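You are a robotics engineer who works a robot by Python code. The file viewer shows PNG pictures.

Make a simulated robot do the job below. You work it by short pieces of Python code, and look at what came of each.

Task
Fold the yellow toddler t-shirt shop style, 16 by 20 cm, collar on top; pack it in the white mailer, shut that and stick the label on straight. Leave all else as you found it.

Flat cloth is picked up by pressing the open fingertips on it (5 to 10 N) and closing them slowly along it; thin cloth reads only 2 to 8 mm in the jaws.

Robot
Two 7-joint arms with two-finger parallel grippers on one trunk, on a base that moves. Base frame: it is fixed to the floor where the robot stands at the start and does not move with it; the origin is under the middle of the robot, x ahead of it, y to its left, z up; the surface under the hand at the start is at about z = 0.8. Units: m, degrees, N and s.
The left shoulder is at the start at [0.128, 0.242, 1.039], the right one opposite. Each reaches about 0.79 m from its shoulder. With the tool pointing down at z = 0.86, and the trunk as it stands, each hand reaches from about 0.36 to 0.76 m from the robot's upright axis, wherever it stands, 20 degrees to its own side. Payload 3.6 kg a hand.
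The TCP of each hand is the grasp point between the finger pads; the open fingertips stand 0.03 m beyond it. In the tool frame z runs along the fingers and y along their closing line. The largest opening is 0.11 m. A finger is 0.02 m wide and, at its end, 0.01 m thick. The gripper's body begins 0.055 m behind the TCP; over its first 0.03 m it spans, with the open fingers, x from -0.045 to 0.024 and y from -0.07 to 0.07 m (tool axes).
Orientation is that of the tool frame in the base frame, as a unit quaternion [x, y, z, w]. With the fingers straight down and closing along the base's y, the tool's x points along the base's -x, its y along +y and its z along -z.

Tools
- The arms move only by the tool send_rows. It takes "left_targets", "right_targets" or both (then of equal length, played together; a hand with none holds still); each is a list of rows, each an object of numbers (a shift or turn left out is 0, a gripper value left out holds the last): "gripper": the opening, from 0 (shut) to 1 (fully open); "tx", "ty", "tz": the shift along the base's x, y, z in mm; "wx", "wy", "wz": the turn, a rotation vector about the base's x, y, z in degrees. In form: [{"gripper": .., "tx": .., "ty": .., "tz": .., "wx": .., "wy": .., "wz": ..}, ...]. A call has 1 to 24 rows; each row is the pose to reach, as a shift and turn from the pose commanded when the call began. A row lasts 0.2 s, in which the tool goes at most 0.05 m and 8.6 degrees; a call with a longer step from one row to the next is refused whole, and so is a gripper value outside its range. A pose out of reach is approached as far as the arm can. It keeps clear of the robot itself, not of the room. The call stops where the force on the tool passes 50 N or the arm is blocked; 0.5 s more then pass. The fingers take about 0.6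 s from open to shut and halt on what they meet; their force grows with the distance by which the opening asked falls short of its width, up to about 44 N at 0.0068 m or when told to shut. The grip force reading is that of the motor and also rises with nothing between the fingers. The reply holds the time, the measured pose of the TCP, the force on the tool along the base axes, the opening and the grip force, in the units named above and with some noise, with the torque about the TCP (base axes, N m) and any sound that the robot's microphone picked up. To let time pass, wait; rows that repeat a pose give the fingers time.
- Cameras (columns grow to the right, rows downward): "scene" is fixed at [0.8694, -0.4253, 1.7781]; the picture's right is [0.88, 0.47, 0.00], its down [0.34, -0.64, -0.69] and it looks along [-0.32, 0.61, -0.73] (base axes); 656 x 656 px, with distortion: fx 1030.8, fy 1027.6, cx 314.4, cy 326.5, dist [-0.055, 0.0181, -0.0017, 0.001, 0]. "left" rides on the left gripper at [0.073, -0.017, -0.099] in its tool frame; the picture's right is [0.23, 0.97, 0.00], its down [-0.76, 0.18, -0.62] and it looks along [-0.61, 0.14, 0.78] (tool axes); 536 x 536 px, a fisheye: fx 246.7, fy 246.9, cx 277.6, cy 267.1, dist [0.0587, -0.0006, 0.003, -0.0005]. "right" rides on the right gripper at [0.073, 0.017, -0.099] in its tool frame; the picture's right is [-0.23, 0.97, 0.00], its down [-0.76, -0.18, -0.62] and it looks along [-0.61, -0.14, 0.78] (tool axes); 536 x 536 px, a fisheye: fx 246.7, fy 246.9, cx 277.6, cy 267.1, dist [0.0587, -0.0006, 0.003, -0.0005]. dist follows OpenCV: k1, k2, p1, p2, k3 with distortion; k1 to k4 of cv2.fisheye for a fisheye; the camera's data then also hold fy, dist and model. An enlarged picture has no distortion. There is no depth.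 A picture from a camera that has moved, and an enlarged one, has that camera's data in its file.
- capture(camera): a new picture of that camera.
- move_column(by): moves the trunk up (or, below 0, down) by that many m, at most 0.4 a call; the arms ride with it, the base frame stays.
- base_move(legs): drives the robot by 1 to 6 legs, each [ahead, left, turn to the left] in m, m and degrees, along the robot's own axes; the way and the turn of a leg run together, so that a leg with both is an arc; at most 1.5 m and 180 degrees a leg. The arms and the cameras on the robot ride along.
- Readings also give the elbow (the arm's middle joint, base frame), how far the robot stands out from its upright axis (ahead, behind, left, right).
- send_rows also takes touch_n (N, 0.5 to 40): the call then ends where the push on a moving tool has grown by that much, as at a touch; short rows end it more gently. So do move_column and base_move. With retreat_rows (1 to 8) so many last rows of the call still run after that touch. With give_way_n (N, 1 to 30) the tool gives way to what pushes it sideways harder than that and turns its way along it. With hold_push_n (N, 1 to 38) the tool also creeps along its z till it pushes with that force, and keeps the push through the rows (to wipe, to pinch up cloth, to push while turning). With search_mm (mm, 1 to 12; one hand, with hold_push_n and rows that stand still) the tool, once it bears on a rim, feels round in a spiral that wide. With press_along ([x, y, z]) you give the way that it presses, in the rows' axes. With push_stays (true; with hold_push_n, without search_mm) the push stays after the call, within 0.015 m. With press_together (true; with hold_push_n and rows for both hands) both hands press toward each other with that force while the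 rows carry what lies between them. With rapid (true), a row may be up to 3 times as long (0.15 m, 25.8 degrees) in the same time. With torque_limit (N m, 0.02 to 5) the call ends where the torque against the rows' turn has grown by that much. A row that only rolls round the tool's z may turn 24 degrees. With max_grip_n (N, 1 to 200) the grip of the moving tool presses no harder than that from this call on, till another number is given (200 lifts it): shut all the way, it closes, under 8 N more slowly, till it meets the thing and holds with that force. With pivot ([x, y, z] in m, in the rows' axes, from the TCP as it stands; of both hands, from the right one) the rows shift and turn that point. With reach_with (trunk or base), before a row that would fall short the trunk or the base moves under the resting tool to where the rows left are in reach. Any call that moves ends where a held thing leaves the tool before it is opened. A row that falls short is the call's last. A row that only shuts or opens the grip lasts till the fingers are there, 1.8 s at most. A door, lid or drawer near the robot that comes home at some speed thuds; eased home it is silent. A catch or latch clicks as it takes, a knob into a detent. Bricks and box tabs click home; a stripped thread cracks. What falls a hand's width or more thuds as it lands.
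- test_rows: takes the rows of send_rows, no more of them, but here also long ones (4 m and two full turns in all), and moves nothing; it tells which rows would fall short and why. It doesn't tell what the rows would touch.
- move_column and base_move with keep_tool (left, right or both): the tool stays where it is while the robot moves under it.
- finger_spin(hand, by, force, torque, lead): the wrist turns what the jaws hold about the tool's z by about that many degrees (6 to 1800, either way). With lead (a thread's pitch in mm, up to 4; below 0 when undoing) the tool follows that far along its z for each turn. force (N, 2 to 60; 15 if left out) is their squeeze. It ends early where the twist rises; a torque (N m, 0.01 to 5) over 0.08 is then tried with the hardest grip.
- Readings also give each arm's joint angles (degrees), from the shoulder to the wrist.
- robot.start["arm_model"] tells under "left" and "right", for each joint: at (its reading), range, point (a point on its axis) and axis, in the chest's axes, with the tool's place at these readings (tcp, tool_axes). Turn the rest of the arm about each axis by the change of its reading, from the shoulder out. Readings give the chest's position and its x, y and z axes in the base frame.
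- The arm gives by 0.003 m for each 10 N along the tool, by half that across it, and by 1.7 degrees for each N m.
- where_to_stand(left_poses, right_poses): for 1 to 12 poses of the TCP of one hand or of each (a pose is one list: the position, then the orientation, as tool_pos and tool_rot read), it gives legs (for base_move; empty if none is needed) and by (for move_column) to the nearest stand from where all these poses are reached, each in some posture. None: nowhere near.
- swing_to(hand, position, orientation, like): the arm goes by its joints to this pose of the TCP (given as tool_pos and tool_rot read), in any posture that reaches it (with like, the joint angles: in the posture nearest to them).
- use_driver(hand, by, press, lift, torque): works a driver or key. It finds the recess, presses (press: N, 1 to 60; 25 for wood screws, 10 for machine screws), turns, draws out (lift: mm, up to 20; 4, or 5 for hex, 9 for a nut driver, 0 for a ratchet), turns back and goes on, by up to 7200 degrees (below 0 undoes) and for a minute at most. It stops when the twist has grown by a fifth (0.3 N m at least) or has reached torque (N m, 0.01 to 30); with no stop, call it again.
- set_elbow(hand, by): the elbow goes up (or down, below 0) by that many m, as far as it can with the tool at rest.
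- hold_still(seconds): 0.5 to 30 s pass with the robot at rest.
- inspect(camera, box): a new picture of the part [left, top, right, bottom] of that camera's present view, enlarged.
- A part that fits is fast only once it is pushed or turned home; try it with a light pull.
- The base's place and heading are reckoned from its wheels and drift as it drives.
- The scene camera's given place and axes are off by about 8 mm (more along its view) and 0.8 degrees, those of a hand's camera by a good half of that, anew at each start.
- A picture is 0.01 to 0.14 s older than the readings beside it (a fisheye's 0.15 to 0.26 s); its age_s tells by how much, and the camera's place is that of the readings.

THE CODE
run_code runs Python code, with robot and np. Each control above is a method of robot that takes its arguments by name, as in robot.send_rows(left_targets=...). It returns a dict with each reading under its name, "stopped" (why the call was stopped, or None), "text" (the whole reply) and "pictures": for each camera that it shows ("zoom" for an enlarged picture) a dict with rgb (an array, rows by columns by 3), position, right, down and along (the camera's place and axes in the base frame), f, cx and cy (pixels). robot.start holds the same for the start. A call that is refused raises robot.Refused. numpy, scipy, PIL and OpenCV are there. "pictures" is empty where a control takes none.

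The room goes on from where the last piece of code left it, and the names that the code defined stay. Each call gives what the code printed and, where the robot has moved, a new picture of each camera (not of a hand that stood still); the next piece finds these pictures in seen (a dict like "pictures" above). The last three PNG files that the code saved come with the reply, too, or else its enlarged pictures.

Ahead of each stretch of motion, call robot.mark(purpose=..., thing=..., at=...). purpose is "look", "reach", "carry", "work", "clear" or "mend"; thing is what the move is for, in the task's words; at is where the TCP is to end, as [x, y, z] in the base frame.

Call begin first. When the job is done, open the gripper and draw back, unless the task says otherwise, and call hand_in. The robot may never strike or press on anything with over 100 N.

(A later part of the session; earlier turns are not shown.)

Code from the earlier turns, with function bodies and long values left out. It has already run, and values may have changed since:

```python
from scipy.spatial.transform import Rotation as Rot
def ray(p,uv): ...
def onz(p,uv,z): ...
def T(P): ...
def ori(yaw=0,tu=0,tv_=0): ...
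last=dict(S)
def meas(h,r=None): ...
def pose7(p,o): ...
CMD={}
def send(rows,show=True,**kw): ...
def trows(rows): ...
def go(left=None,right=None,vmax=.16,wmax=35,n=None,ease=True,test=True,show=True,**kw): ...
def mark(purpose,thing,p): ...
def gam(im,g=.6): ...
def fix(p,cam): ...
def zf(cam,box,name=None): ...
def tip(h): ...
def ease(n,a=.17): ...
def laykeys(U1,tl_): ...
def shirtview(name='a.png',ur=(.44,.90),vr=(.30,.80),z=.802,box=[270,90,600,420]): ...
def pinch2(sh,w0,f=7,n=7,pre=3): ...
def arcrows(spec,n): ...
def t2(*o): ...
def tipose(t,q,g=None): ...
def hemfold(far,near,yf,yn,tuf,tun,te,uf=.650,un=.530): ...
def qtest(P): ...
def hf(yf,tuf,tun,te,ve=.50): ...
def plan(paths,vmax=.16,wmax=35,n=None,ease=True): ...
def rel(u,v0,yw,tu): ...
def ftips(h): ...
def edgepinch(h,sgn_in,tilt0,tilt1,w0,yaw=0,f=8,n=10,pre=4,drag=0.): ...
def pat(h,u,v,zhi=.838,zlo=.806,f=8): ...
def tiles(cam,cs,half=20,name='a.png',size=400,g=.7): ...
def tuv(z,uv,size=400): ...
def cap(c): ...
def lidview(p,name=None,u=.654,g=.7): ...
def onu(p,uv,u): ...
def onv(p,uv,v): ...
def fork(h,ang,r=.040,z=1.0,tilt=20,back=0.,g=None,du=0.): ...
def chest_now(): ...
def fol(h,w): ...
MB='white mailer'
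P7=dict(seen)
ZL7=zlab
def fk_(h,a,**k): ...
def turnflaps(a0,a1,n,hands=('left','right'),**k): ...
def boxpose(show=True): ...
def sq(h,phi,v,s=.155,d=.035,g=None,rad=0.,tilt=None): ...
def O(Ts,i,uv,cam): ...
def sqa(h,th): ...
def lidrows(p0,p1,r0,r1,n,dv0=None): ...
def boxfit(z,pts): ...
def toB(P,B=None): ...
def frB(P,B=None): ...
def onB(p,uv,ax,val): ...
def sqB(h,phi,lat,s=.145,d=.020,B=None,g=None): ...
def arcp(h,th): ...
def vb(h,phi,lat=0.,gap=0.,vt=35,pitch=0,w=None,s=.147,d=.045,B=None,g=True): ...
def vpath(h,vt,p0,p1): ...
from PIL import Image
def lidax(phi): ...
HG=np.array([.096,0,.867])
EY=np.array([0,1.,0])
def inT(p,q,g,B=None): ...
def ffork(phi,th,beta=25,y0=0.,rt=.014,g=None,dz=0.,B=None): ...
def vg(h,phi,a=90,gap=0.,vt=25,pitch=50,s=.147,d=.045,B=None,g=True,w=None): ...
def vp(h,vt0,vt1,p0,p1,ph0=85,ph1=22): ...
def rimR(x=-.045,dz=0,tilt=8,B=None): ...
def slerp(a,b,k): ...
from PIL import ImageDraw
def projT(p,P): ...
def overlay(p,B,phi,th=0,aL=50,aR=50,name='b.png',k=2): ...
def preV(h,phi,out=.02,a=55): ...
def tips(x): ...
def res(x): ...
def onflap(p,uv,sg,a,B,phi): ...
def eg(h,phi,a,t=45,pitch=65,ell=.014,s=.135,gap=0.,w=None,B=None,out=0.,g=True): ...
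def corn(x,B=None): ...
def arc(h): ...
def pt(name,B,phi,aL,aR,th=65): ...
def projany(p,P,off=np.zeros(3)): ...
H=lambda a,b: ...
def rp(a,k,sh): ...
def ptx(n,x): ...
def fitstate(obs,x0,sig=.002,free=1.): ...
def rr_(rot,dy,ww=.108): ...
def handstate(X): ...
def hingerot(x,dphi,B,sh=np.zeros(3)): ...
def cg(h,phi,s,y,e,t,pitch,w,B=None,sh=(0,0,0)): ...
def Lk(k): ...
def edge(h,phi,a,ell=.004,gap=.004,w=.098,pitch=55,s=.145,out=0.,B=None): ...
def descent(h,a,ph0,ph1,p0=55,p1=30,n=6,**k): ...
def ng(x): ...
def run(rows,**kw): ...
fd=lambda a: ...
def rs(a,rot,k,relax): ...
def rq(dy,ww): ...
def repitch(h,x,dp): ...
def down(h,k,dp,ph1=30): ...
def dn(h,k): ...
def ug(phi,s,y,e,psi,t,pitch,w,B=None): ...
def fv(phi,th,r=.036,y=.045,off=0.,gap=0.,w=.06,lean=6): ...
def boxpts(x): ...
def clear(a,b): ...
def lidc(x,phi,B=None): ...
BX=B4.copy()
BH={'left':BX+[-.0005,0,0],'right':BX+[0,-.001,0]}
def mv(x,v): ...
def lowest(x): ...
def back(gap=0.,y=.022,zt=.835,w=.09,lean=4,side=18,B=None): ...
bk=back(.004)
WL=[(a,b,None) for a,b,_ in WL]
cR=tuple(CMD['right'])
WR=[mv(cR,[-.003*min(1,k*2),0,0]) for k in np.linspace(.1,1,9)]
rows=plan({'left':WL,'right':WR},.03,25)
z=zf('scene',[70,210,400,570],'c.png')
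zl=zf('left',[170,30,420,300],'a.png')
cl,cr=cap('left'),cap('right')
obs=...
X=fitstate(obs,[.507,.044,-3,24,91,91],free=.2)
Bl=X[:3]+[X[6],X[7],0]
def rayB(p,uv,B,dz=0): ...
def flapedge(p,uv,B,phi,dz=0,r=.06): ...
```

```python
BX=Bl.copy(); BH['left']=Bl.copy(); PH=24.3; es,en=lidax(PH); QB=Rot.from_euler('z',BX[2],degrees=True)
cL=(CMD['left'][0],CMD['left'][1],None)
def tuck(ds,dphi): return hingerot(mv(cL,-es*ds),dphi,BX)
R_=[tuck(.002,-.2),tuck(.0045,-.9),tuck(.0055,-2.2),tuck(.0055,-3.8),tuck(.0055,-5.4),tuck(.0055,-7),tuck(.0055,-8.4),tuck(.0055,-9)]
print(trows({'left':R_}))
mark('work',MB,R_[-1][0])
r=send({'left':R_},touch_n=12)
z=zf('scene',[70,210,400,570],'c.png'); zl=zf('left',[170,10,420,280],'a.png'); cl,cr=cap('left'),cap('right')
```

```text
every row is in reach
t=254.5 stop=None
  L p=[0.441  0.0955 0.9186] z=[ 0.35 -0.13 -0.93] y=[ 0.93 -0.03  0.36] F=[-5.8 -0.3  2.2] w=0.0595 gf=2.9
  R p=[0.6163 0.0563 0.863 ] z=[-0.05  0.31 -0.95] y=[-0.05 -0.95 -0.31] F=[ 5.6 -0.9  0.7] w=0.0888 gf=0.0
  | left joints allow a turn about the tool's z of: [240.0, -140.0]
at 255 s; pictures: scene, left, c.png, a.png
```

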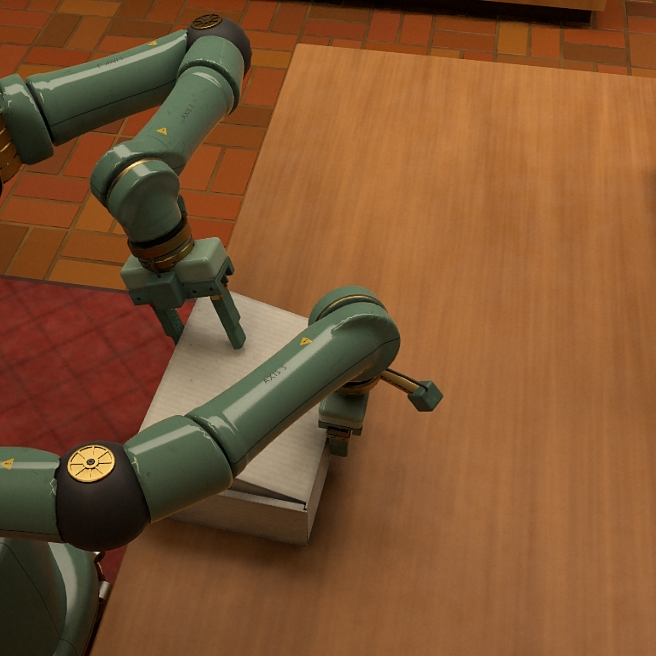

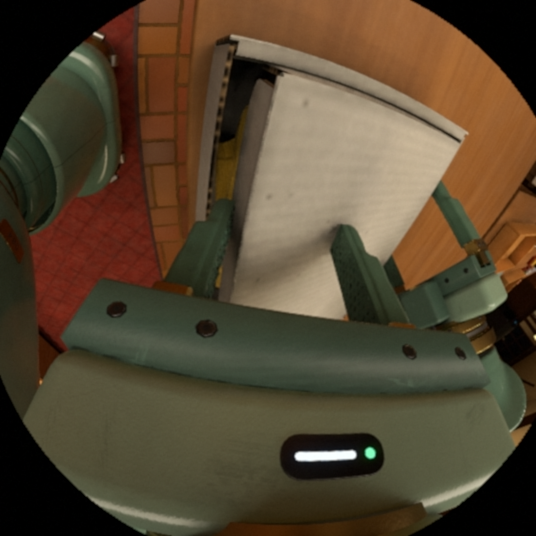

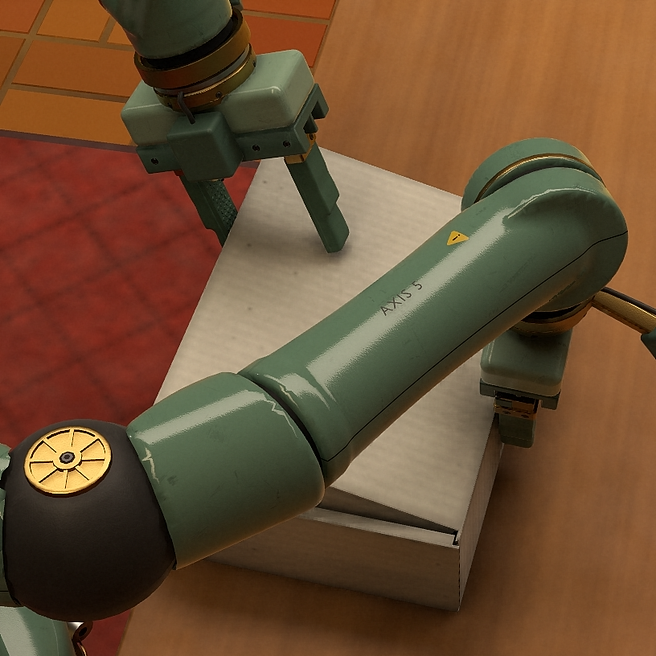

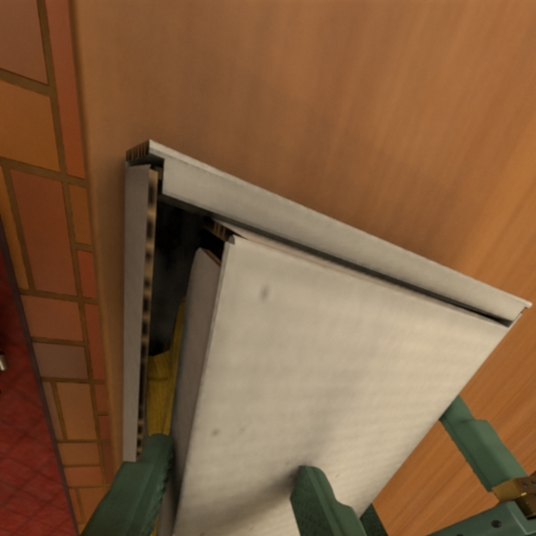

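```python
p,q,_=CMD['left']; upL=q.apply([0,1,0]); w0=.0597
U0=p+q.apply([0,w0/2,.03]); Ub=toB(U0); rel=Ub-HG; rU=np.hypot(rel[0],rel[2]); a0=np.degrees(np.arctan2(rel[2],-rel[0])); print(Ub.round(4),rU,a0)
def pz(a,w,wc=None,ds=0.):
    U=frB(HG+lidax(a)[0]*(rU+ds)+EY*Ub[1]); return (U-q.apply([0,w/2,.03]),q,wc or w)
R_=[pz(a0,.064,.07),pz(a0,.072,.082),pz(a0-.2,.081,.086),pz(a0-.8,.086),pz(a0-2.5,.086),pz(a0-5,.086),pz(a0-7.5,.086),pz(a0-10,.086),pz(a0-12.3,.086),pz(a0-14.2,.086),pz(a0-15.4,.086),pz(a0-16.2,.086)]
print(trows({'left':R_}))
mark('work',MB,R_[-1][0])
r=send({'left':R_},touch_n=22)
print(r['text'][-300:])
z=zf('scene',[70,210,400,570],'c.png'); zl=zf('left',[170,10,440,280],'a.png'); cl,cr=cap('left'),cap('right')
```

```text
[-0.0267  0.046   0.9011] 0.1274012195814959 15.539609988558276
every row is in reach
t=257.4 stop=None
  L p=[0.4254 0.0964 0.8782] z=[ 0.36 -0.13 -0.92] y=[ 0.93 -0.03  0.37] F=[-0.9  0.1  3.6] w=0.0859 gf=0.1
  R p=[0.6148 0.0568 0.863 ] z=[-0.06  0.31 -0.95] y=[-0.05 -0.95 -0.31] F=[ 0.6 -0.6  0.8] w=0.0888 gf=0.1
  | left joints allow a turn about the tool's z of: [240.0, -130.0]
 about the tool's z of: [240.0, -130.0]
trunk travel left (down, up): [-0.157, 0.606]
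robot x, y, heading: [0.0042, -0.0166, 17.8]
stands out: [0.72, 0.28, 0.48, 0.3]
chest position: [0.1084, 0.0236, 1.0482]
chest axes: [[0.9079, 0.289, -0.3037], [-0.3033, 0.9529, -0.0001], [0.2893, 0.0922, 0.9528]]
at 257 s; pictures: scene, left, c.png, a.png
```

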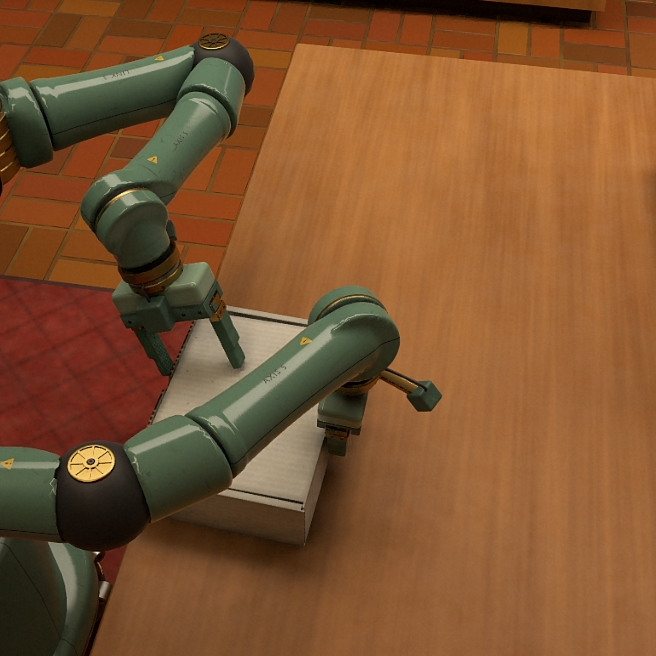

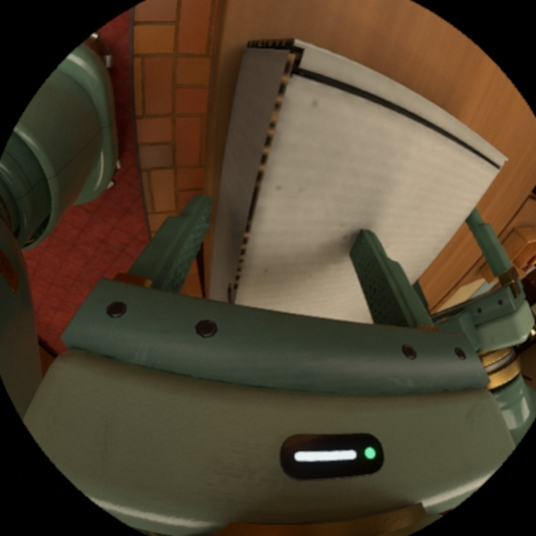

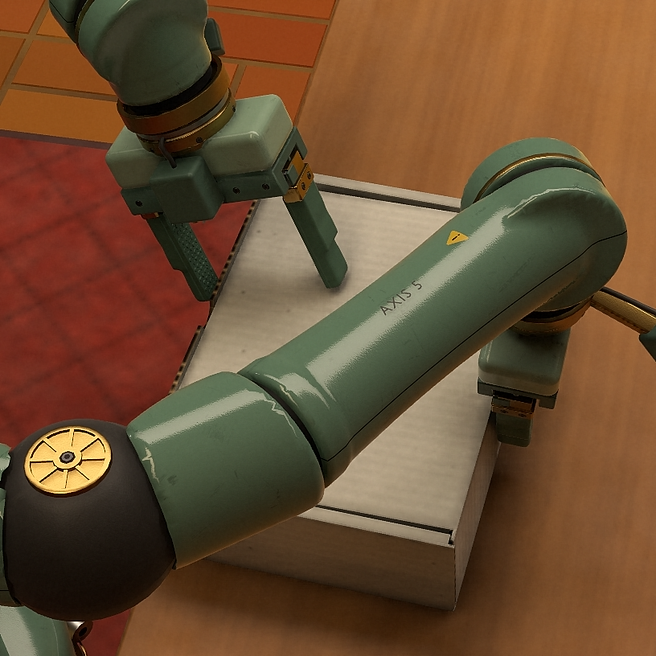

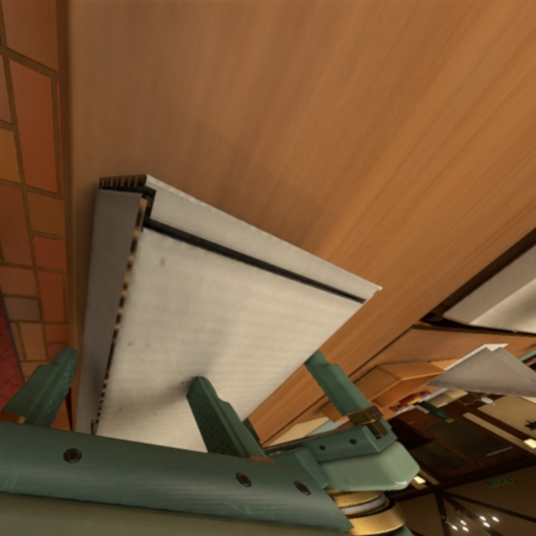

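```python
za=zf('left',[250,25,370,145],'a.png'); zb=zf('scene',[170,290,270,390],'b.png')
print(type(ZL7),type(P7),ZL7.keys())
Image.fromarray(ZL7['rgb']).save('c.png')
```

```text
<class 'dict'> <class 'dict'> dict_keys(['position', 'right', 'down', 'along', 'f', 'cx', 'cy', 'age_s', 'rgb'])
at 257 s; pictures: a.png, b.png, c.png
```

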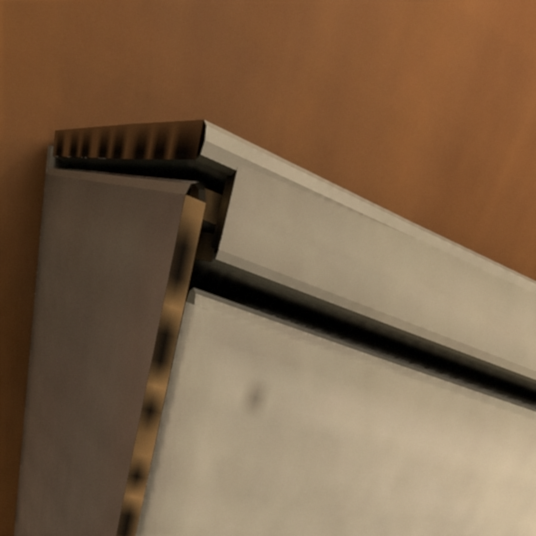

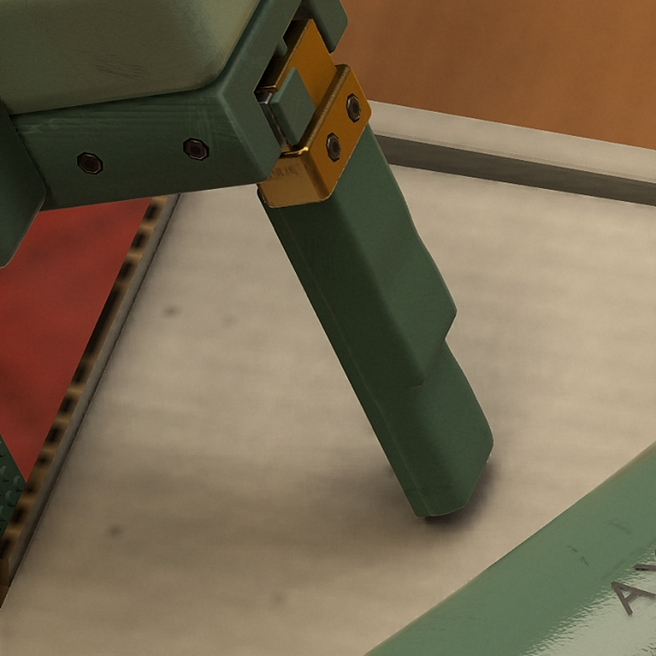

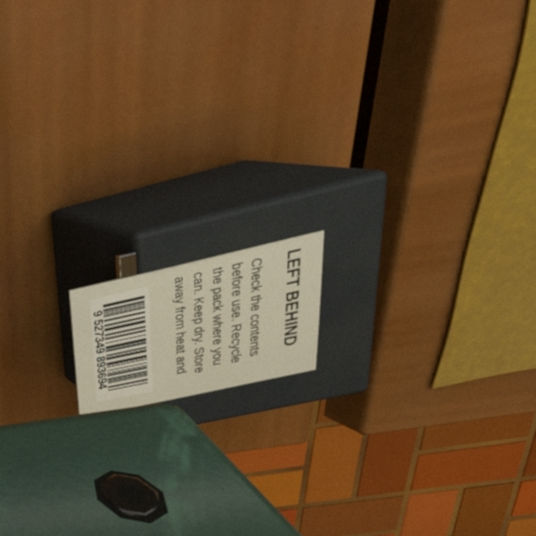

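```python
z7=fix(ZL7,'right'); print('cam',T(z7['position']).round(3))
b1=T(onz(z7,(52,212),.797)); b2=T(onz(z7,(245,160),.797)); b3=T(onz(z7,(66,378),.797)); print(b1.round(3),b2.round(3),b3.round(3))
def hgt(p,uv,b):
    c=T(p['position']); d=T(p['position']+ray(p,uv))-c; t=((b-c)[:2]@d[:2])/(d[:2]@d[:2]); return (c+d*t).round(4)
t1=hgt(z7,(135,233),b1); t2_=hgt(z7,(386,172),b2); print(t1,t2_)
zt=(t1[2]+t2_[2])/2
LC=[T(onz(z7,uv,zt+.001)) for uv in((70,291),(79,414),(316,369),(325,231))]
for c in LC: print(c.round(4))
print([round(np.linalg.norm(LC[i]-LC[(i+1)%4]),4) for i in range(4)])
print('top',[T(onz(z7,uv,zt)).round(3) for uv in((135,233),(386,172),(367,390))])
```

```text
cam [ 0.673 -0.192  1.163]
[ 0.874 -0.293  0.797] [ 0.98  -0.284  0.797] [ 0.882 -0.41   0.797]
[ 0.8741 -0.2924  0.8673] [ 0.9799 -0.2846  0.8694]
[ 0.8427 -0.3165  0.8694]
[ 0.8476 -0.3904  0.8694]
[ 0.963  -0.3841  0.8694]
[ 0.9578 -0.3084  0.8694]
[np.float64(0.0741), np.float64(0.1156), np.float64(0.0758), np.float64(0.1154)]
top [array([ 0.873, -0.292,  0.868]), array([ 0.981, -0.285,  0.868]), array([ 0.99 , -0.402,  0.868])]
at 257 s; pictures: none, as the robot has not moved
```

```python
def lab(tip,yaw,tilt,side=1,g=None,roll=0):
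    """right hand, jaws closing vertically; tip: middle of the finger tips; side=+1: camera on the left"""
    q=Rot.from_matrix(np.array([[0,side,0],[0,0,side],[1,0,0.]]).T)
    q=Rot.from_euler('z',yaw,degrees=True)*Rot.from_euler('y',tilt,degrees=True)*Rot.from_euler('x',roll,degrees=True)*q
    return (np.array(tip)-q.apply([0,0,.03]),q,g)
print(np.linalg.det(lab((0,0,0),0,0)[1].as_matrix()))
for side in(1,-1):
  for yaw in(3,18,30):
    W=[(np.array([.64,.03,.96]),CMD['right'][1],None),lab((.72,-.25,.96),yaw+10,45,side),lab((.80,-.36,.89),yaw,15,side),lab((.866,-.352,.870),yaw,8,side)]
    print(side,yaw,qtest({'right':W})[:330])
    print('   ',robot.where_to_stand(right_poses=[pose7(W[-1][0],W[-1][1]),pose7(*lab((.535,.045,.882),yaw-6,12,side)[:2])])['text'][:200])
_=fol('right',W)
```

```text
1.0
1 3 right hand would fall short: row 3, 4 (row 3: joint 5 at its end (1 is at the shoulder); short by 0.027 m and 6.0 degrees; another posture of the arm reaches the last pose; with reach_with the robot looks for a place from which the rows are in reach)
    legs: [[0.0, 0.0, 15.0]]
by: -0.1
1 18 every row is in reach
    legs: [[0.075, -0.15, 0.0]]
by: 0.0
1 30 right hand would fall short: row 4 (row 4: joint 7 at its end (1 is at the shoulder); short by 0.021 m and 2.0 degrees; another posture of the arm reaches the last pose; with reach_with the robot looks for a place from which the rows are in reach)
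    legs: [[0.0, -0.075, 0.0], [0.0, 0.0, 15.0]]
by: -0.1
-1 3 right hand would fall short: row 3, 4 (row 3: joint 5 at its end (1 is at the shoulder); short by 0.016 m and 4.0 degrees; another posture of the arm reaches the last pose; with reach_with the robot looks for a place from which the rows are in reach)
    legs: [[0.0, 0.0, 15.0]]
by: -0.1
-1 18 every row is in reach
    legs: [[0.075, -0.15, 0.0]]
by: 0.0
-1 30 every row is in reach
    legs: [[0.0, -0.075, 0.0], [0.0, 0.0, 15.0]]
by: -0.1
right [108.9, 0.9, -92.2, 57.3, -101.4, 90.2, 30.7]
   [0.615 0.057 0.863] [ 110    1  -93   57 -100   90   30] err 0.000 0.0 elbow [ 0.44 -0.23  1.05]
   [0.64 0.03 0.96] [120  -1 -94  46 -96 103  17] err 0.000 0.0 elbow [ 0.43 -0.22  1.1 ]
   [ 0.704 -0.264  0.981] [ 111   51  -80   83 -102   68   63] err 0.000 0.0 elbow [ 0.35 -0.48  1.05]
   [ 0.775 -0.374  0.898] [ 79  51 -55  64 -68  32  28] err 0.000 0.0 elbow [ 0.33 -0.48  0.95]
   [ 0.84  -0.367  0.874] [ 87  26 -42  17 -58  51 -16] err 0.000 0.0 elbow [ 0.41 -0.37  0.96]
at 257 s; pictures: scene
```

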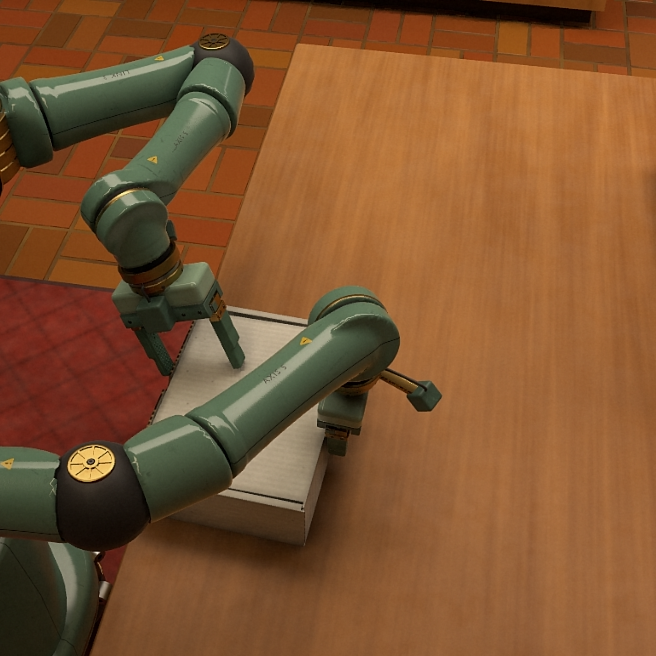

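```python
for side in(-1,):
  for yaw in(22,30,38):
    W=[(np.array([.64,.03,.96]),CMD['right'][1],None),lab((.72,-.25,.96),yaw+10,45,side),lab((.80,-.36,.89),yaw,15,side),lab((.866,-.352,.870),yaw,8,side)]
    for ub in(.56,.58,.60,.62):
        W2=W+[lab((.80,-.33,.93),yaw,8,side),lab((.68,-.13,.93),yaw-3,10,side),lab((ub-.036,.04,.90),yaw-6,14,side),lab((ub-.036,.04,.883),yaw-6,14,side),lab((ub-.07,.028,.89),yaw-6,14,side)]
        print(side,yaw,ub,qtest({'right':W2})[:250])
_=fol('right',W2)
```

```text
-1 22 0.56 right hand would fall short: row 9 (row 9: the arm would meet the robot's body; short by 0.008 m and 0.0 degrees; the last pose is in reach with the trunk moved by 0.05 m; with reach_with the robot looks for a place from which the rows are in reach)
-1 22 0.58 every row is in reach
-1 22 0.6 every row is in reach
-1 22 0.62 every row is in reach
-1 30 0.56 every row is in reach
-1 30 0.58 every row is in reach
-1 30 0.6 every row is in reach
-1 30 0.62 every row is in reach
-1 38 0.56 right hand would fall short: row 4 (row 4: the arm is stretched; short by 0.025 m and 2.0 degrees; another posture of the arm reaches the last pose; with reach_with the robot looks for a place from which the rows are in reach)
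-1 38 0.58 right hand would fall short: row 4 (row 4: the arm is stretched; short by 0.025 m and 2.0 degrees; another posture of the arm reaches the last pose; with reach_with the robot looks for a place from which the rows are in reach)
-1 38 0.6 right hand would fall short: row 4 (row 4: the arm is stretched; short by 0.025 m and 2.0 degrees; another posture of the arm reaches the last pose; with reach_with the robot looks for a place from which the rows are in reach)
-1 38 0.62 right hand would fall short: row 4 (row 4: the arm is stretched; short by 0.025 m and 2.0 degrees; another posture of the arm reaches the last pose; with reach_with the robot looks for a place from which the rows are in reach)
right [108.9, 0.9, -92.2, 57.3, -101.4, 90.2, 30.7]
   [0.615 0.057 0.863] [ 110    1  -93   57 -100   90   30] err 0.000 0.0 elbow [ 0.44 -0.23  1.05]
   [0.64 0.03 0.96] [120  -1 -94  46 -96 103  17] err 0.000 0.0 elbow [ 0.43 -0.22  1.1 ]
   [ 0.706 -0.266  0.981] [110  50 -78  77 -95  72  47] err 0.000 0.0 elbow [ 0.35 -0.47  1.05]
   [ 0.777 -0.378  0.898] [ 81  47 -53  52 -62  48   8] err 0.000 0.0 elbow [ 0.34 -0.46  0.95]
   [ 0.843 -0.37   0.874] [ 93  23 -46   4 -58  67 -27] err 0.024 0.8 elbow [ 0.42 -0.35  0.98]
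   [ 0.777 -0.348  0.934] [  86    1  -91    4  -83  162 -146] err 0.343 98.3 elbow [ 0.42 -0.23  0.92]
   [ 0.656 -0.147  0.935] [  83   20 -134    4  -88  162 -170] err 0.335 118.1 elbow [ 0.4  -0.34  0.89]
   [0.559 0.025 0.907] [ 100   10 -145    4 -106  162 -170] err 0.374 146.1 elbow [ 0.43 -0.29  0.97]
   [0.559 0.025 0.89 ] [  90   11 -145    4 -102  162 -170] err 0.386 142.7 elbow [ 0.42 -0.29  0.92]
   [0.525 0.013 0.897] [  90   30  -88  140 -162   88  145] err 0.137 43.5 elbow [ 0.4  -0.38  0.95]
at 257 s; pictures: scene
```

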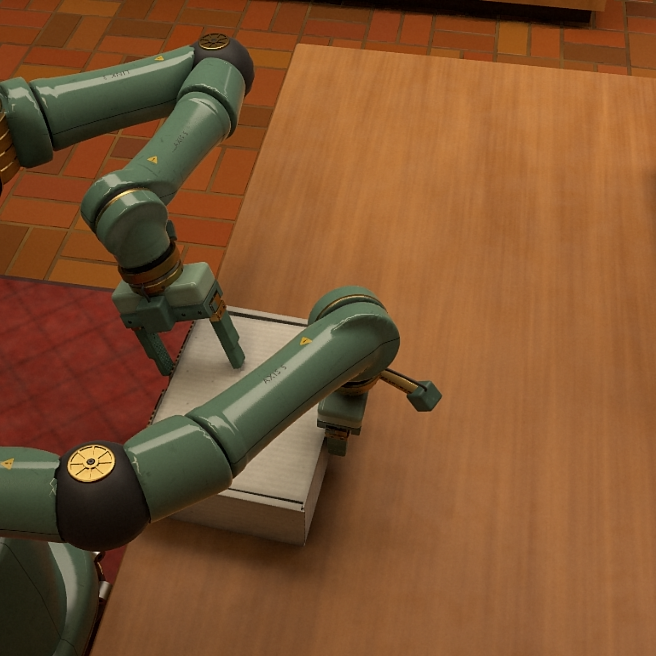

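```python
p,q,_=CMD['left']; ft=p+q.apply([0,-.043,.03]); print('front tip',toB(ft).round(4))
cR=tuple(CMD['right']); LK=lab((.775,-.375,.955),26,33,-1,.035)
WR=[(cR[0]+[.008,-.008,.055],cR[1],.085),(np.array([.645,-.04,.975]),slerp(cR[1],LK[1],.2),.07),(np.array([.70,-.24,.99]),slerp(cR[1],LK[1],.68),.045),LK]
rowsR=plan({'right':WR},.2,42)['right']; n=len(rowsR); print(n)
gapx=-.098-toB(ft)[0]
A=[p+[0,0,0],p+QB.apply([0,-.004,.009]),p+QB.apply([gapx*.5,-.05,.011]),p+QB.apply([gapx,-.061,.011])]
end=A[-1]+np.array([.076,-.012,0])
n1=6; n2=n-n1
from scipy.interpolate import PchipInterpolator
f1=PchipInterpolator([0,.28,.72,1],np.array(A))
rowsL=[(f1(k),q,.086) for k in np.arange(1,n1+1)/n1]+[(A[-1]+(end-A[-1])*k,q,.086) for k in ease(n2)]
rows={'left':rowsL,'right':rowsR}; print(trows(rows))
for a,b in zip(rowsL,rowsR): print(np.round(toB(a[0]+q.apply([0,-.043,.03])),3),np.round(b[0],3),round(min(t[2] for t in tips(b)),3))
```

```text
front tip [-0.1115  0.044   0.8342]
16
every row is in reach
[-0.112  0.042  0.841] [0.616 0.057 0.871] 0.827
[-0.111  0.037  0.844] [0.619 0.054 0.894] 0.851
[-0.109  0.019  0.845] [0.625 0.046 0.924] 0.881
[-0.106 -0.002  0.845] [0.632 0.018 0.951] 0.908
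[-0.102 -0.012  0.845] [ 0.641 -0.022  0.97 ] 0.926
[-0.098 -0.017  0.845] [ 0.65  -0.058  0.978] 0.934
[-0.095 -0.017  0.845] [ 0.659 -0.096  0.982] 0.938
[-0.087 -0.018  0.845] [ 0.67  -0.134  0.986] 0.942
[-0.078 -0.019  0.845] [ 0.68  -0.174  0.988] 0.945
[-0.069 -0.02   0.845] [ 0.692 -0.213  0.99 ] 0.948
[-0.06  -0.021  0.845] [ 0.703 -0.251  0.99 ] 0.95
[-0.05  -0.022  0.845] [ 0.716 -0.288  0.988] 0.948
[-0.041 -0.023  0.845] [ 0.729 -0.326  0.983] 0.945
[-0.032 -0.024  0.845] [ 0.742 -0.359  0.977] 0.941
[-0.024 -0.024  0.845] [ 0.75  -0.379  0.973] 0.937
[-0.021 -0.025  0.845] [ 0.752 -0.386  0.971] 0.936
at 257 s; pictures: scene
```

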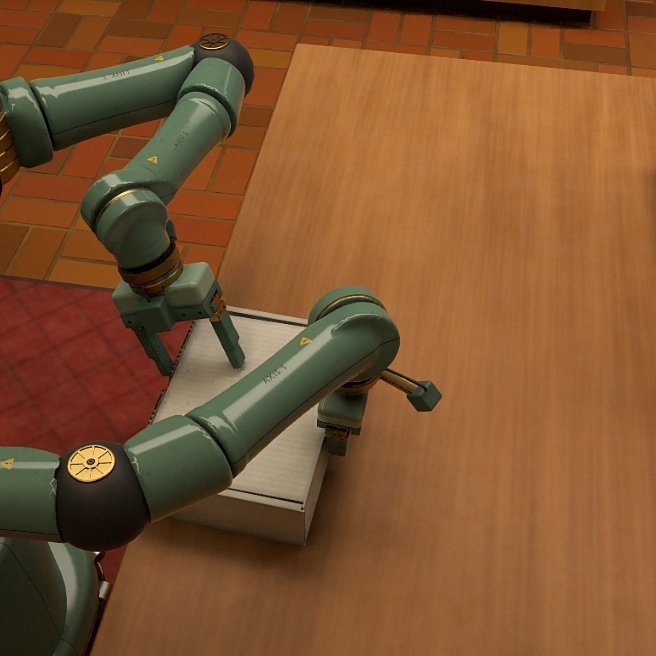

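```python
A=[p+[0,0,0],p+QB.apply([0,-.003,.009]),p+QB.apply([gapx*.5,-.039,.011]),p+QB.apply([gapx,-.047,.011])]
end=A[-1]+np.array([.076,-.012,0]); f1=PchipInterpolator([0,.28,.72,1],np.array(A))
rowsL=[(f1(k),q,.086) for k in np.arange(1,n1+1)/n1]+[(A[-1]+(end-A[-1])*k,q,.086) for k in ease(n2)]
rows={'left':rowsL,'right':rowsR}; print(trows(rows))
mark('reach','label',LK[0])
r=run(rows)
z=zf('scene',[150,240,480,600],'c.png'); cr=cap('right'); cl=cap('left')
```

```text
every row is in reach
t=261.1 stop=None
  L p=[0.5128 0.037  0.8884] z=[ 0.36 -0.12 -0.93] y=[ 0.93 -0.03  0.36] F=[-0.3 -0.   0.6] w=0.0861 gf=0.5
  R p=[ 0.7523 -0.3866  0.9715] z=[ 0.75  0.37 -0.55] y=[-0.49 -0.24 -0.84] F=[ 0.5 -0.9  3.1] w=0.0364 gf=0.0
  | left joints allow a turn about the tool's z of: [210.0, -140.0]
  | right joints allow a turn about the tool's z of: [110.0, -230.0]
at 261 s; pictures: scene, right, left, c.png
```

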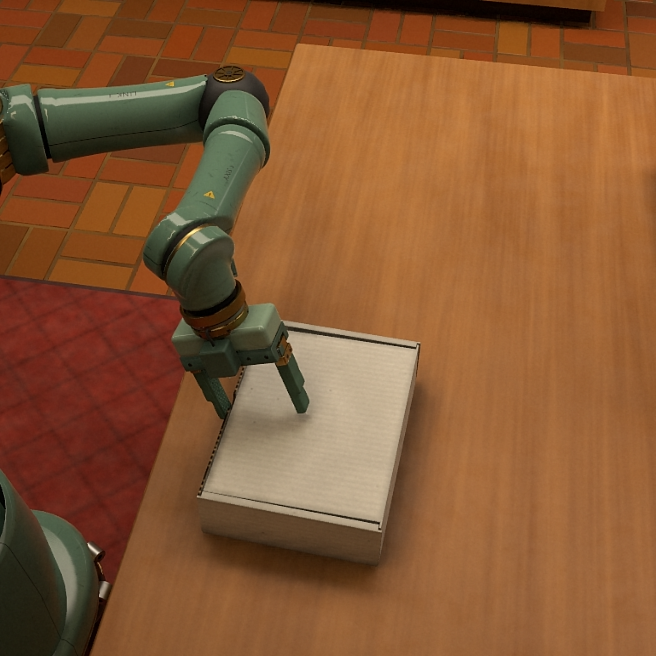

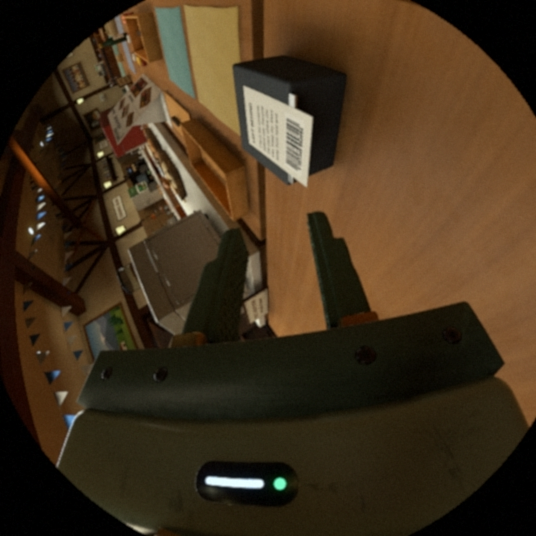

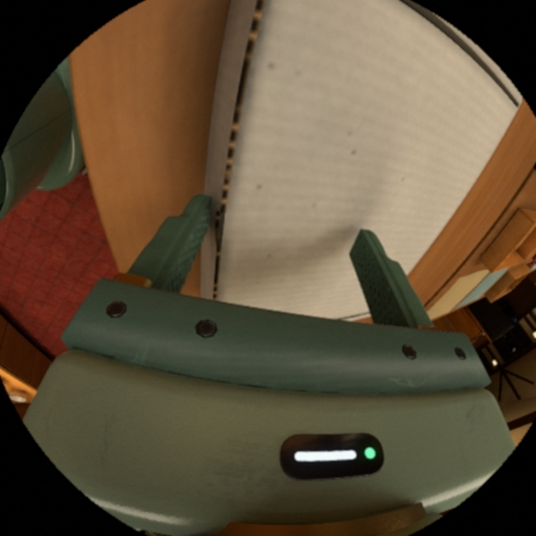

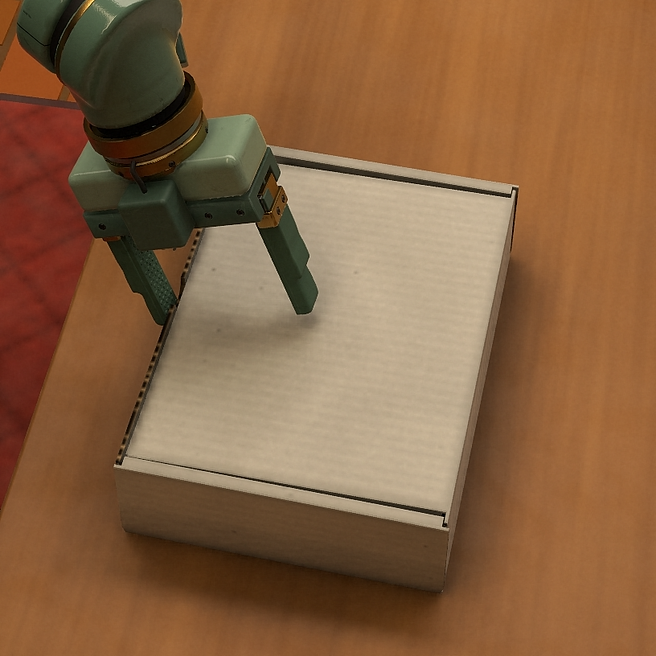

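```python
BX=boxfit(z,{'BL':(519,186),'BR':(449,528),'FR':(114,466)})
ZA=zf('right',[215,45,360,195],'a.png')
Image.fromarray(ZA['rgb']).resize((1072,1072),Image.BICUBIC).save('a.png')
```

```text
box centre [0.5828 0.0331] yaw -2.5451450848804256 res [-0.5 -0.  -0.1 -0.6  0.6  0.7]
at 261 s; pictures: a.png
```

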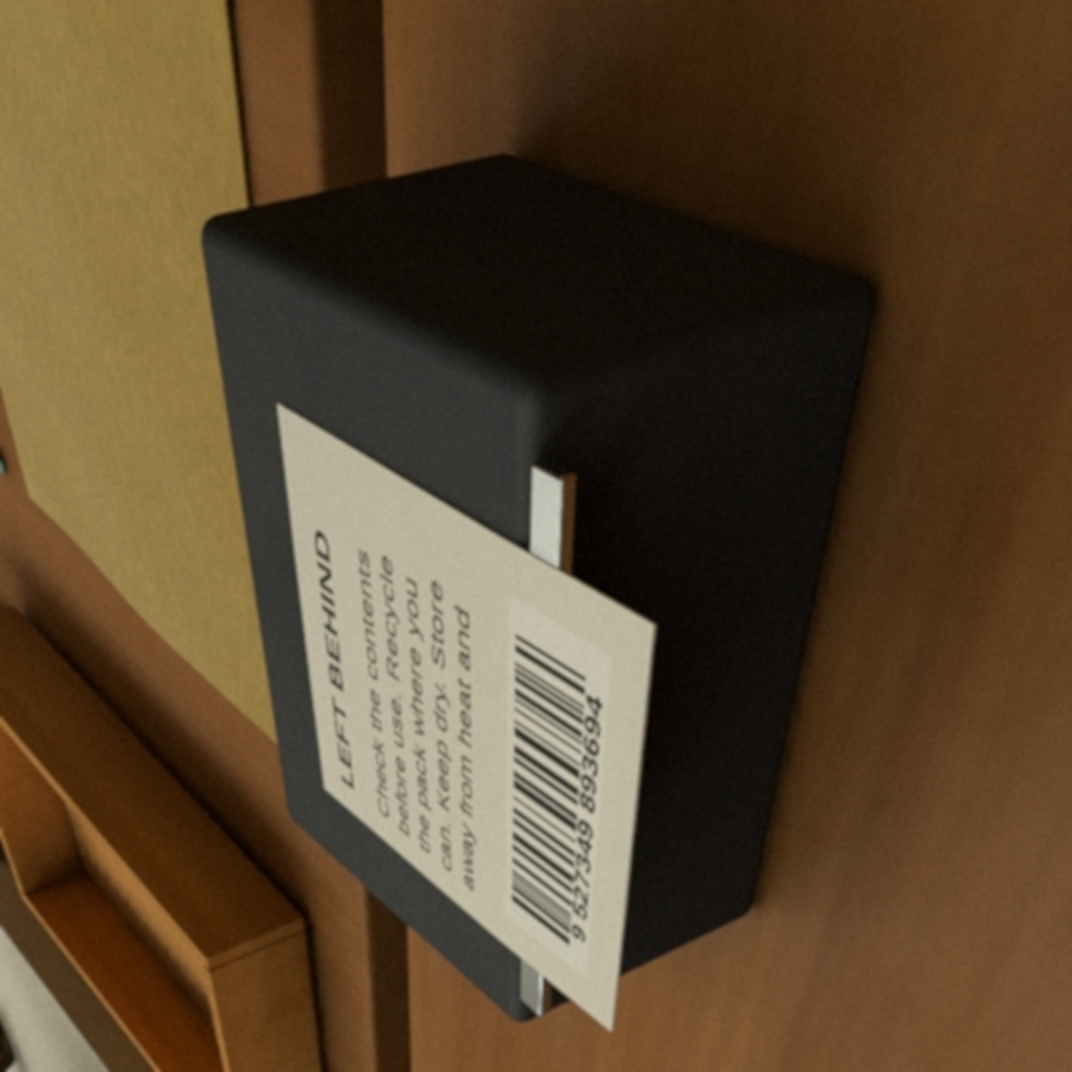

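```python
cA={'NL':(611,1032),'NR':(657,624),'FR':(278,403),'FL':(325,790)}; c7={'NL':(70,291),'NR':(79,414),'FR':(316,369),'FL':(325,231)}
print('cam',T(ZA['position']).round(3))
for k in cA: print(k,t2((ZA,H(*cA[k])),(z7,c7[k])),T(onz(ZA,H(*cA[k]),.8694)).round(4))
bb=[T(onz(ZA,H(*uv),.797)) for uv in((878,292),(750,912),(505,152))]; print([b.round(4) for b in bb])
print(hgt(ZA,H(530,385),bb[0]),hgt(ZA,H(520,1022),bb[1]),hgt(ZA,H(200,225),bb[2]))
print('plate',[T(onz(ZA,H(*uv),.868)).round(4) for uv in((533,465),(564,477),(541,1013))])
```

```text
cam [ 0.705 -0.487  1.007]
NL (array([ 0.8419, -0.3167,  0.8671]), array([1.8, 1.8])) [ 0.8372 -0.3204  0.8694]
NR (array([ 0.8483, -0.392 ,  0.8657]), array([1.3, 1.3])) [ 0.8427 -0.3947  0.8694]
FR (array([ 0.9639, -0.3847,  0.8662]), array([1.7, 1.7])) [ 0.9546 -0.3874  0.8694]
FL (array([ 0.9576, -0.3082,  0.8663]), array([2.4, 2.4])) [ 0.9476 -0.3136  0.8694]
[array([ 0.876 , -0.4135,  0.797 ]), array([ 0.8671, -0.3003,  0.797 ]), array([ 0.9808, -0.4082,  0.797 ])]
[ 0.8761 -0.4136  0.8702] [ 0.8672 -0.3004  0.8684] [ 0.9802 -0.4063  0.8687]
plate [array([ 0.8768, -0.4031,  0.868 ]), array([ 0.869 , -0.4041,  0.868 ]), array([ 0.8608, -0.3074,  0.868 ])]
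at 261 s; pictures: none, as the robot has not moved
```

```python
Q0=Rot.from_matrix(np.array([[0,-1,0],[0,0,-1],[1,0,0.]]).T); REL=21
def lg(near,yaw,tilt,depth=.017,back=0.,g=None,rel=REL):
    """right hand at the label's near edge (middle: near), label heading yaw, jaws' plane tilted down by tilt"""
    Ql=Rot.from_euler('z',yaw,degrees=True)*Rot.from_euler('y',tilt,degrees=True); q=Ql*Rot.from_euler('z',rel,degrees=True)*Q0
    tip=np.array(near)+Ql.apply([depth,.003,0])
    return (tip-q.apply([0,0,.03+back]),q,g)
NE=np.array([.8405,-.3573,.8688]); LY=3.7
pre=lg(NE+[0,0,-.001],LY,7,back=.036,g=.03)
cR=tuple(CMD['right'])
WR=[(np.array([.765,-.385,.925]),slerp(cR[1],pre[1],.55),.032),pre]
p,q,_=CMD['left']; qW=Rot.from_euler('z',BX[2],degrees=True)*ori(-90,6,-6)
WAIT=tipose((.625,.105,.945),qW,0.)
WL=[(p+[-.008,.004,.035],q,.08),(np.array([.55,.07,.965]),slerp(q,qW,.6),.04),WAIT]
rows=plan({'left':WL,'right':WR},.12,30); print(len(rows['left']),trows(rows))
print(qtest({'right':[pre,lg(NE,LY,6)]}))
for a,b in zip(rows['left'],rows['right']): print(*[np.round(toB(t),3) for t in tips(a)],np.round(boxpts(b)[:,2].min(),3))
```

```text
Traceback (most recent call last):
  File "code157", line 15, in <module>
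    rows=plan({'left':WL,'right':WR},.12,30); print(len(rows['left']),trows(rows))
  File "code43", line 4, in plan
    o=_plan(paths,vmax,wmax,n,ease); ok=True
  File "code15", line 29, in plan
    P=PchipInterpolator(s,np.array([x[0] for x in f]))(t)
      ~~~~~~~~~~~~~~~~~^^^^^^^^^^^^^^^^^^^^^^^^^^^^^^^
ValueError: The length of `y` along `axis`=0 doesn't match the length of `x`
at 261 s; pictures: none, as the robot has not moved
```

```python
WR=[(np.array([.758,-.386,.945]),slerp(cR[1],pre[1],.3),.034),(np.array([.775,-.385,.897]),slerp(cR[1],pre[1],.78),.03),pre]
rows=plan({'left':WL,'right':WR},.12,30); print(len(rows['left']),trows(rows))
print(qtest({'right':[pre,lg(NE,LY,6)]}))
for a,b in zip(rows['left'],rows['right']): print(*[np.round(toB(t),3) for t in tips(a)],np.round(boxpts(b)[:,2].min(),3),np.round(tips(b)[1],3))
```

```text
10 every row is in reach
every row is in reach
[-0.107 -0.003  0.851] [-0.018 -0.002  0.885] 0.926 [ 0.766 -0.38   0.932]
[-0.11  -0.001  0.871] [-0.024  0.     0.904] 0.911 [ 0.771 -0.379  0.919]
[-0.104  0.004  0.89 ] [-0.027  0.005  0.92 ] 0.887 [ 0.778 -0.377  0.904]
[-0.087  0.014  0.911] [-0.02   0.015  0.931] 0.863 [ 0.786 -0.376  0.889]
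[-0.064  0.026  0.926] [-0.009  0.027  0.939] 0.842 [ 0.794 -0.374  0.876]
[-0.042  0.038  0.934] [0.002 0.038 0.942] 0.829 [ 0.801 -0.373  0.867]
[-0.02   0.049  0.939] [0.014 0.049 0.944] 0.818 [ 0.808 -0.372  0.859]
[0.004 0.06  0.942] [0.027 0.06  0.945] 0.809 [ 0.815 -0.37   0.854]
[0.026 0.07  0.944] [0.039 0.07  0.946] 0.805 [ 0.82  -0.369  0.851]
[0.034 0.074 0.944] [0.044 0.074 0.946] 0.804 [ 0.822 -0.368  0.85 ]
at 261 s; pictures: scene
```

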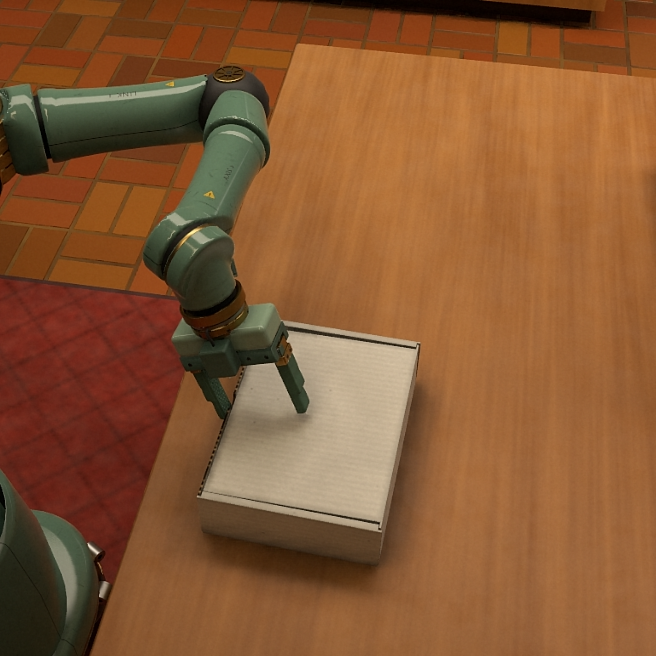

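```python
pre=lg(NE+[0,0,0],LY,9,back=.036,g=.03)
WR=[(np.array([.758,-.386,.945]),slerp(cR[1],pre[1],.3),.034),(np.array([.775,-.385,.899]),slerp(cR[1],pre[1],.78),.03),pre]
mark('reach','label',pre[0])
r=go(left=WL,right=WR,vmax=.12,wmax=30)
ZB=zf('right',[185,85,365,295]); cr=cap('right'); cl=cap('left')
Image.fromarray(gam(ZB['rgb'],.7) if False else ZB['rgb']).resize((1072,1072),Image.BICUBIC).save('a.png')
```

```text
t=263.5 stop=None
  L p=[0.6217 0.1078 0.9744] z=[ 0.1  -0.11 -0.99] y=[ 0.99 -0.04  0.1 ] F=[-0.2 -0.4  0.1] w=0.0000 gf=34.0
  R p=[ 0.7973 -0.3806  0.876 ] z=[ 0.9   0.42 -0.15] y=[-0.16 -0.01 -0.99] F=[ 0.8 -0.4  4.4] w=0.0304 gf=0.0
  | left joints allow a turn about the tool's z of: [200.0, -200.0]
  | right joints allow a turn about the tool's z of: [230.0, -190.0]
at 263 s; pictures: scene, right, left, a.png
```

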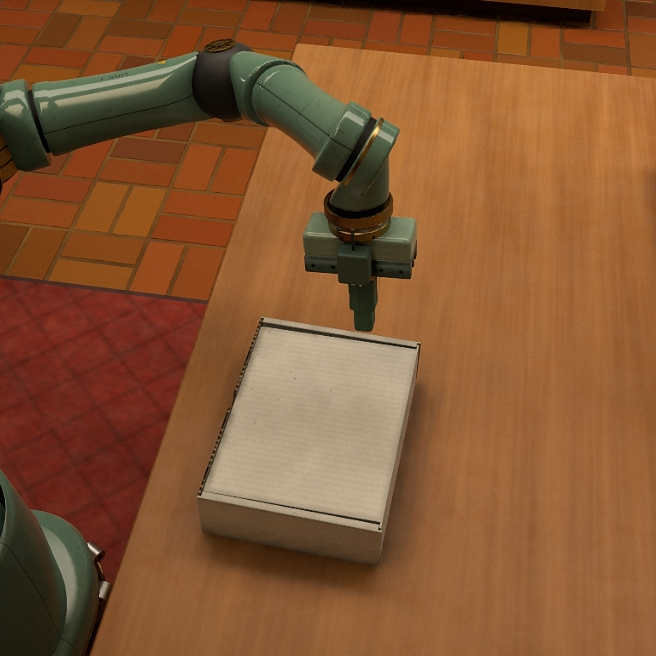

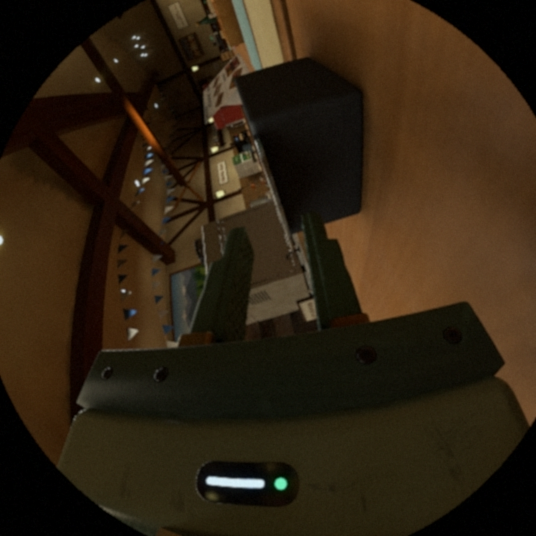

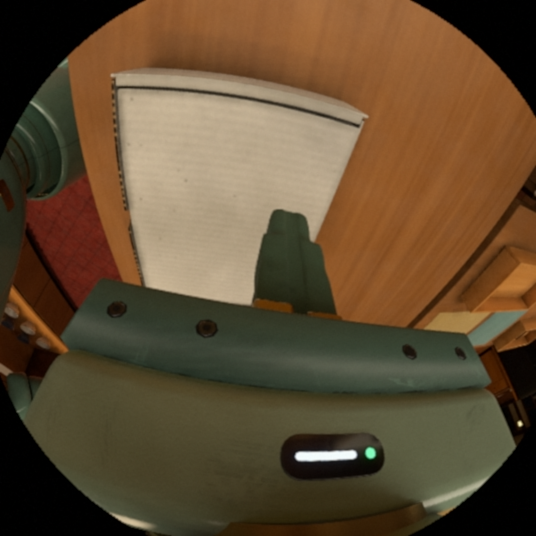

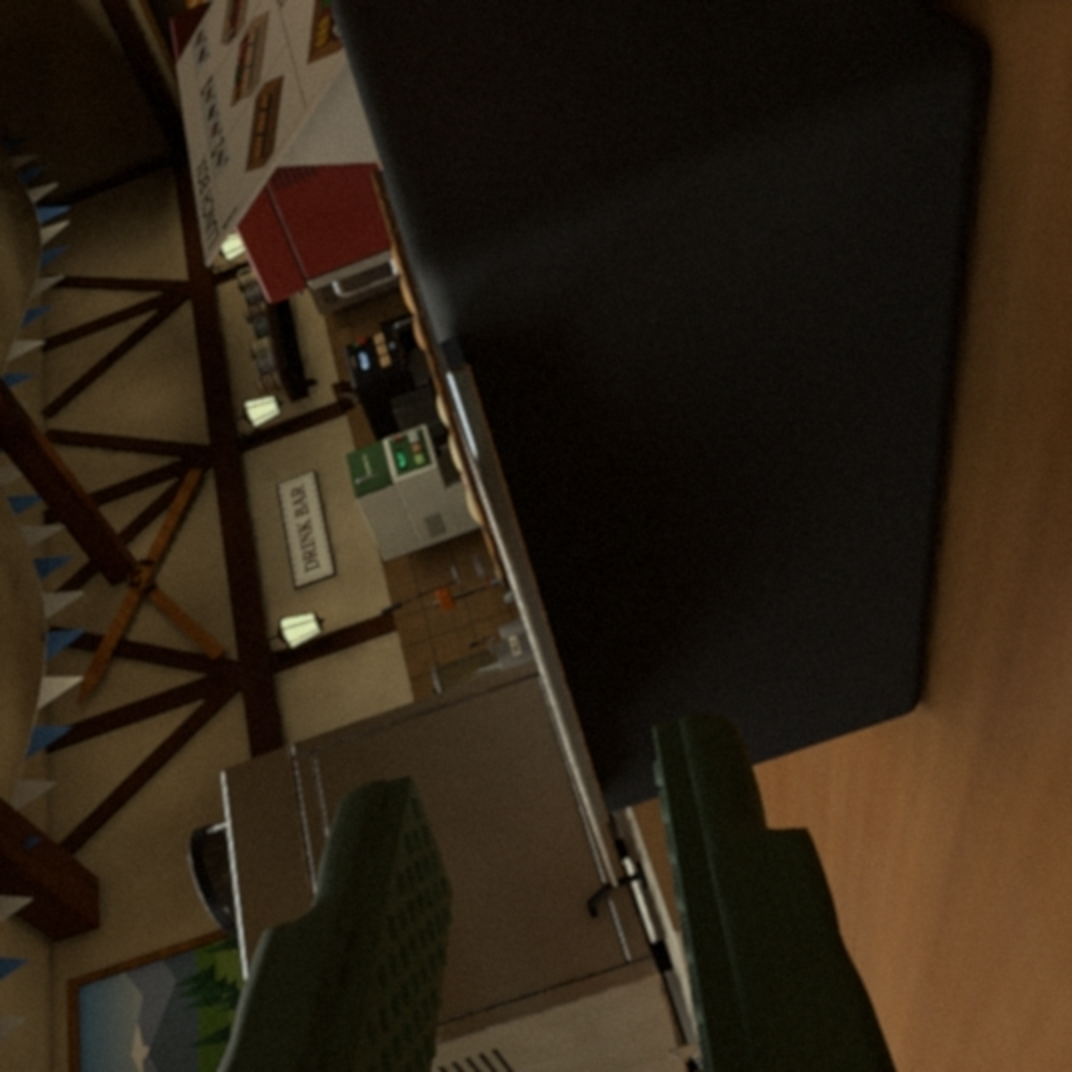

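```python
print('cam',T(ZB['position']).round(4))
ZC=zf('right',[235,140,335,290])
im=Image.fromarray((255*(ZC['rgb']/255.)**.55).astype(np.uint8)).resize((1072,1072),Image.BICUBIC); im.save('b.png'); D=ImageDraw.Draw(im)
for zz,col in((.8694,'red'),(.866,'cyan')):
    for k in('NR','NL'):
        P_=T(onz(ZA,H(*cA[k]),zz)); u=(projany(ZC,P_)+.5)*2; D.ellipse([u[0]-4,u[1]-4,u[0]+4,u[1]+4],outline=col); D.text((u[0]+6,u[1]),k,fill=col)
im.save('a.png')
print('bottom corners',t2((ZA,H(878,292)),(ZB,H(990,45))),t2((ZA,H(750,912)),(ZB,H(920,707))))
```

```text
cam [ 0.7404 -0.4824  0.8683]
bottom corners (array([ 0.8798, -0.4101,  0.7911]), array([1.7, 1.7])) (array([ 0.8712, -0.2935,  0.7898]), array([1.5, 1.5]))
at 263 s; pictures: b.png, a.png
```

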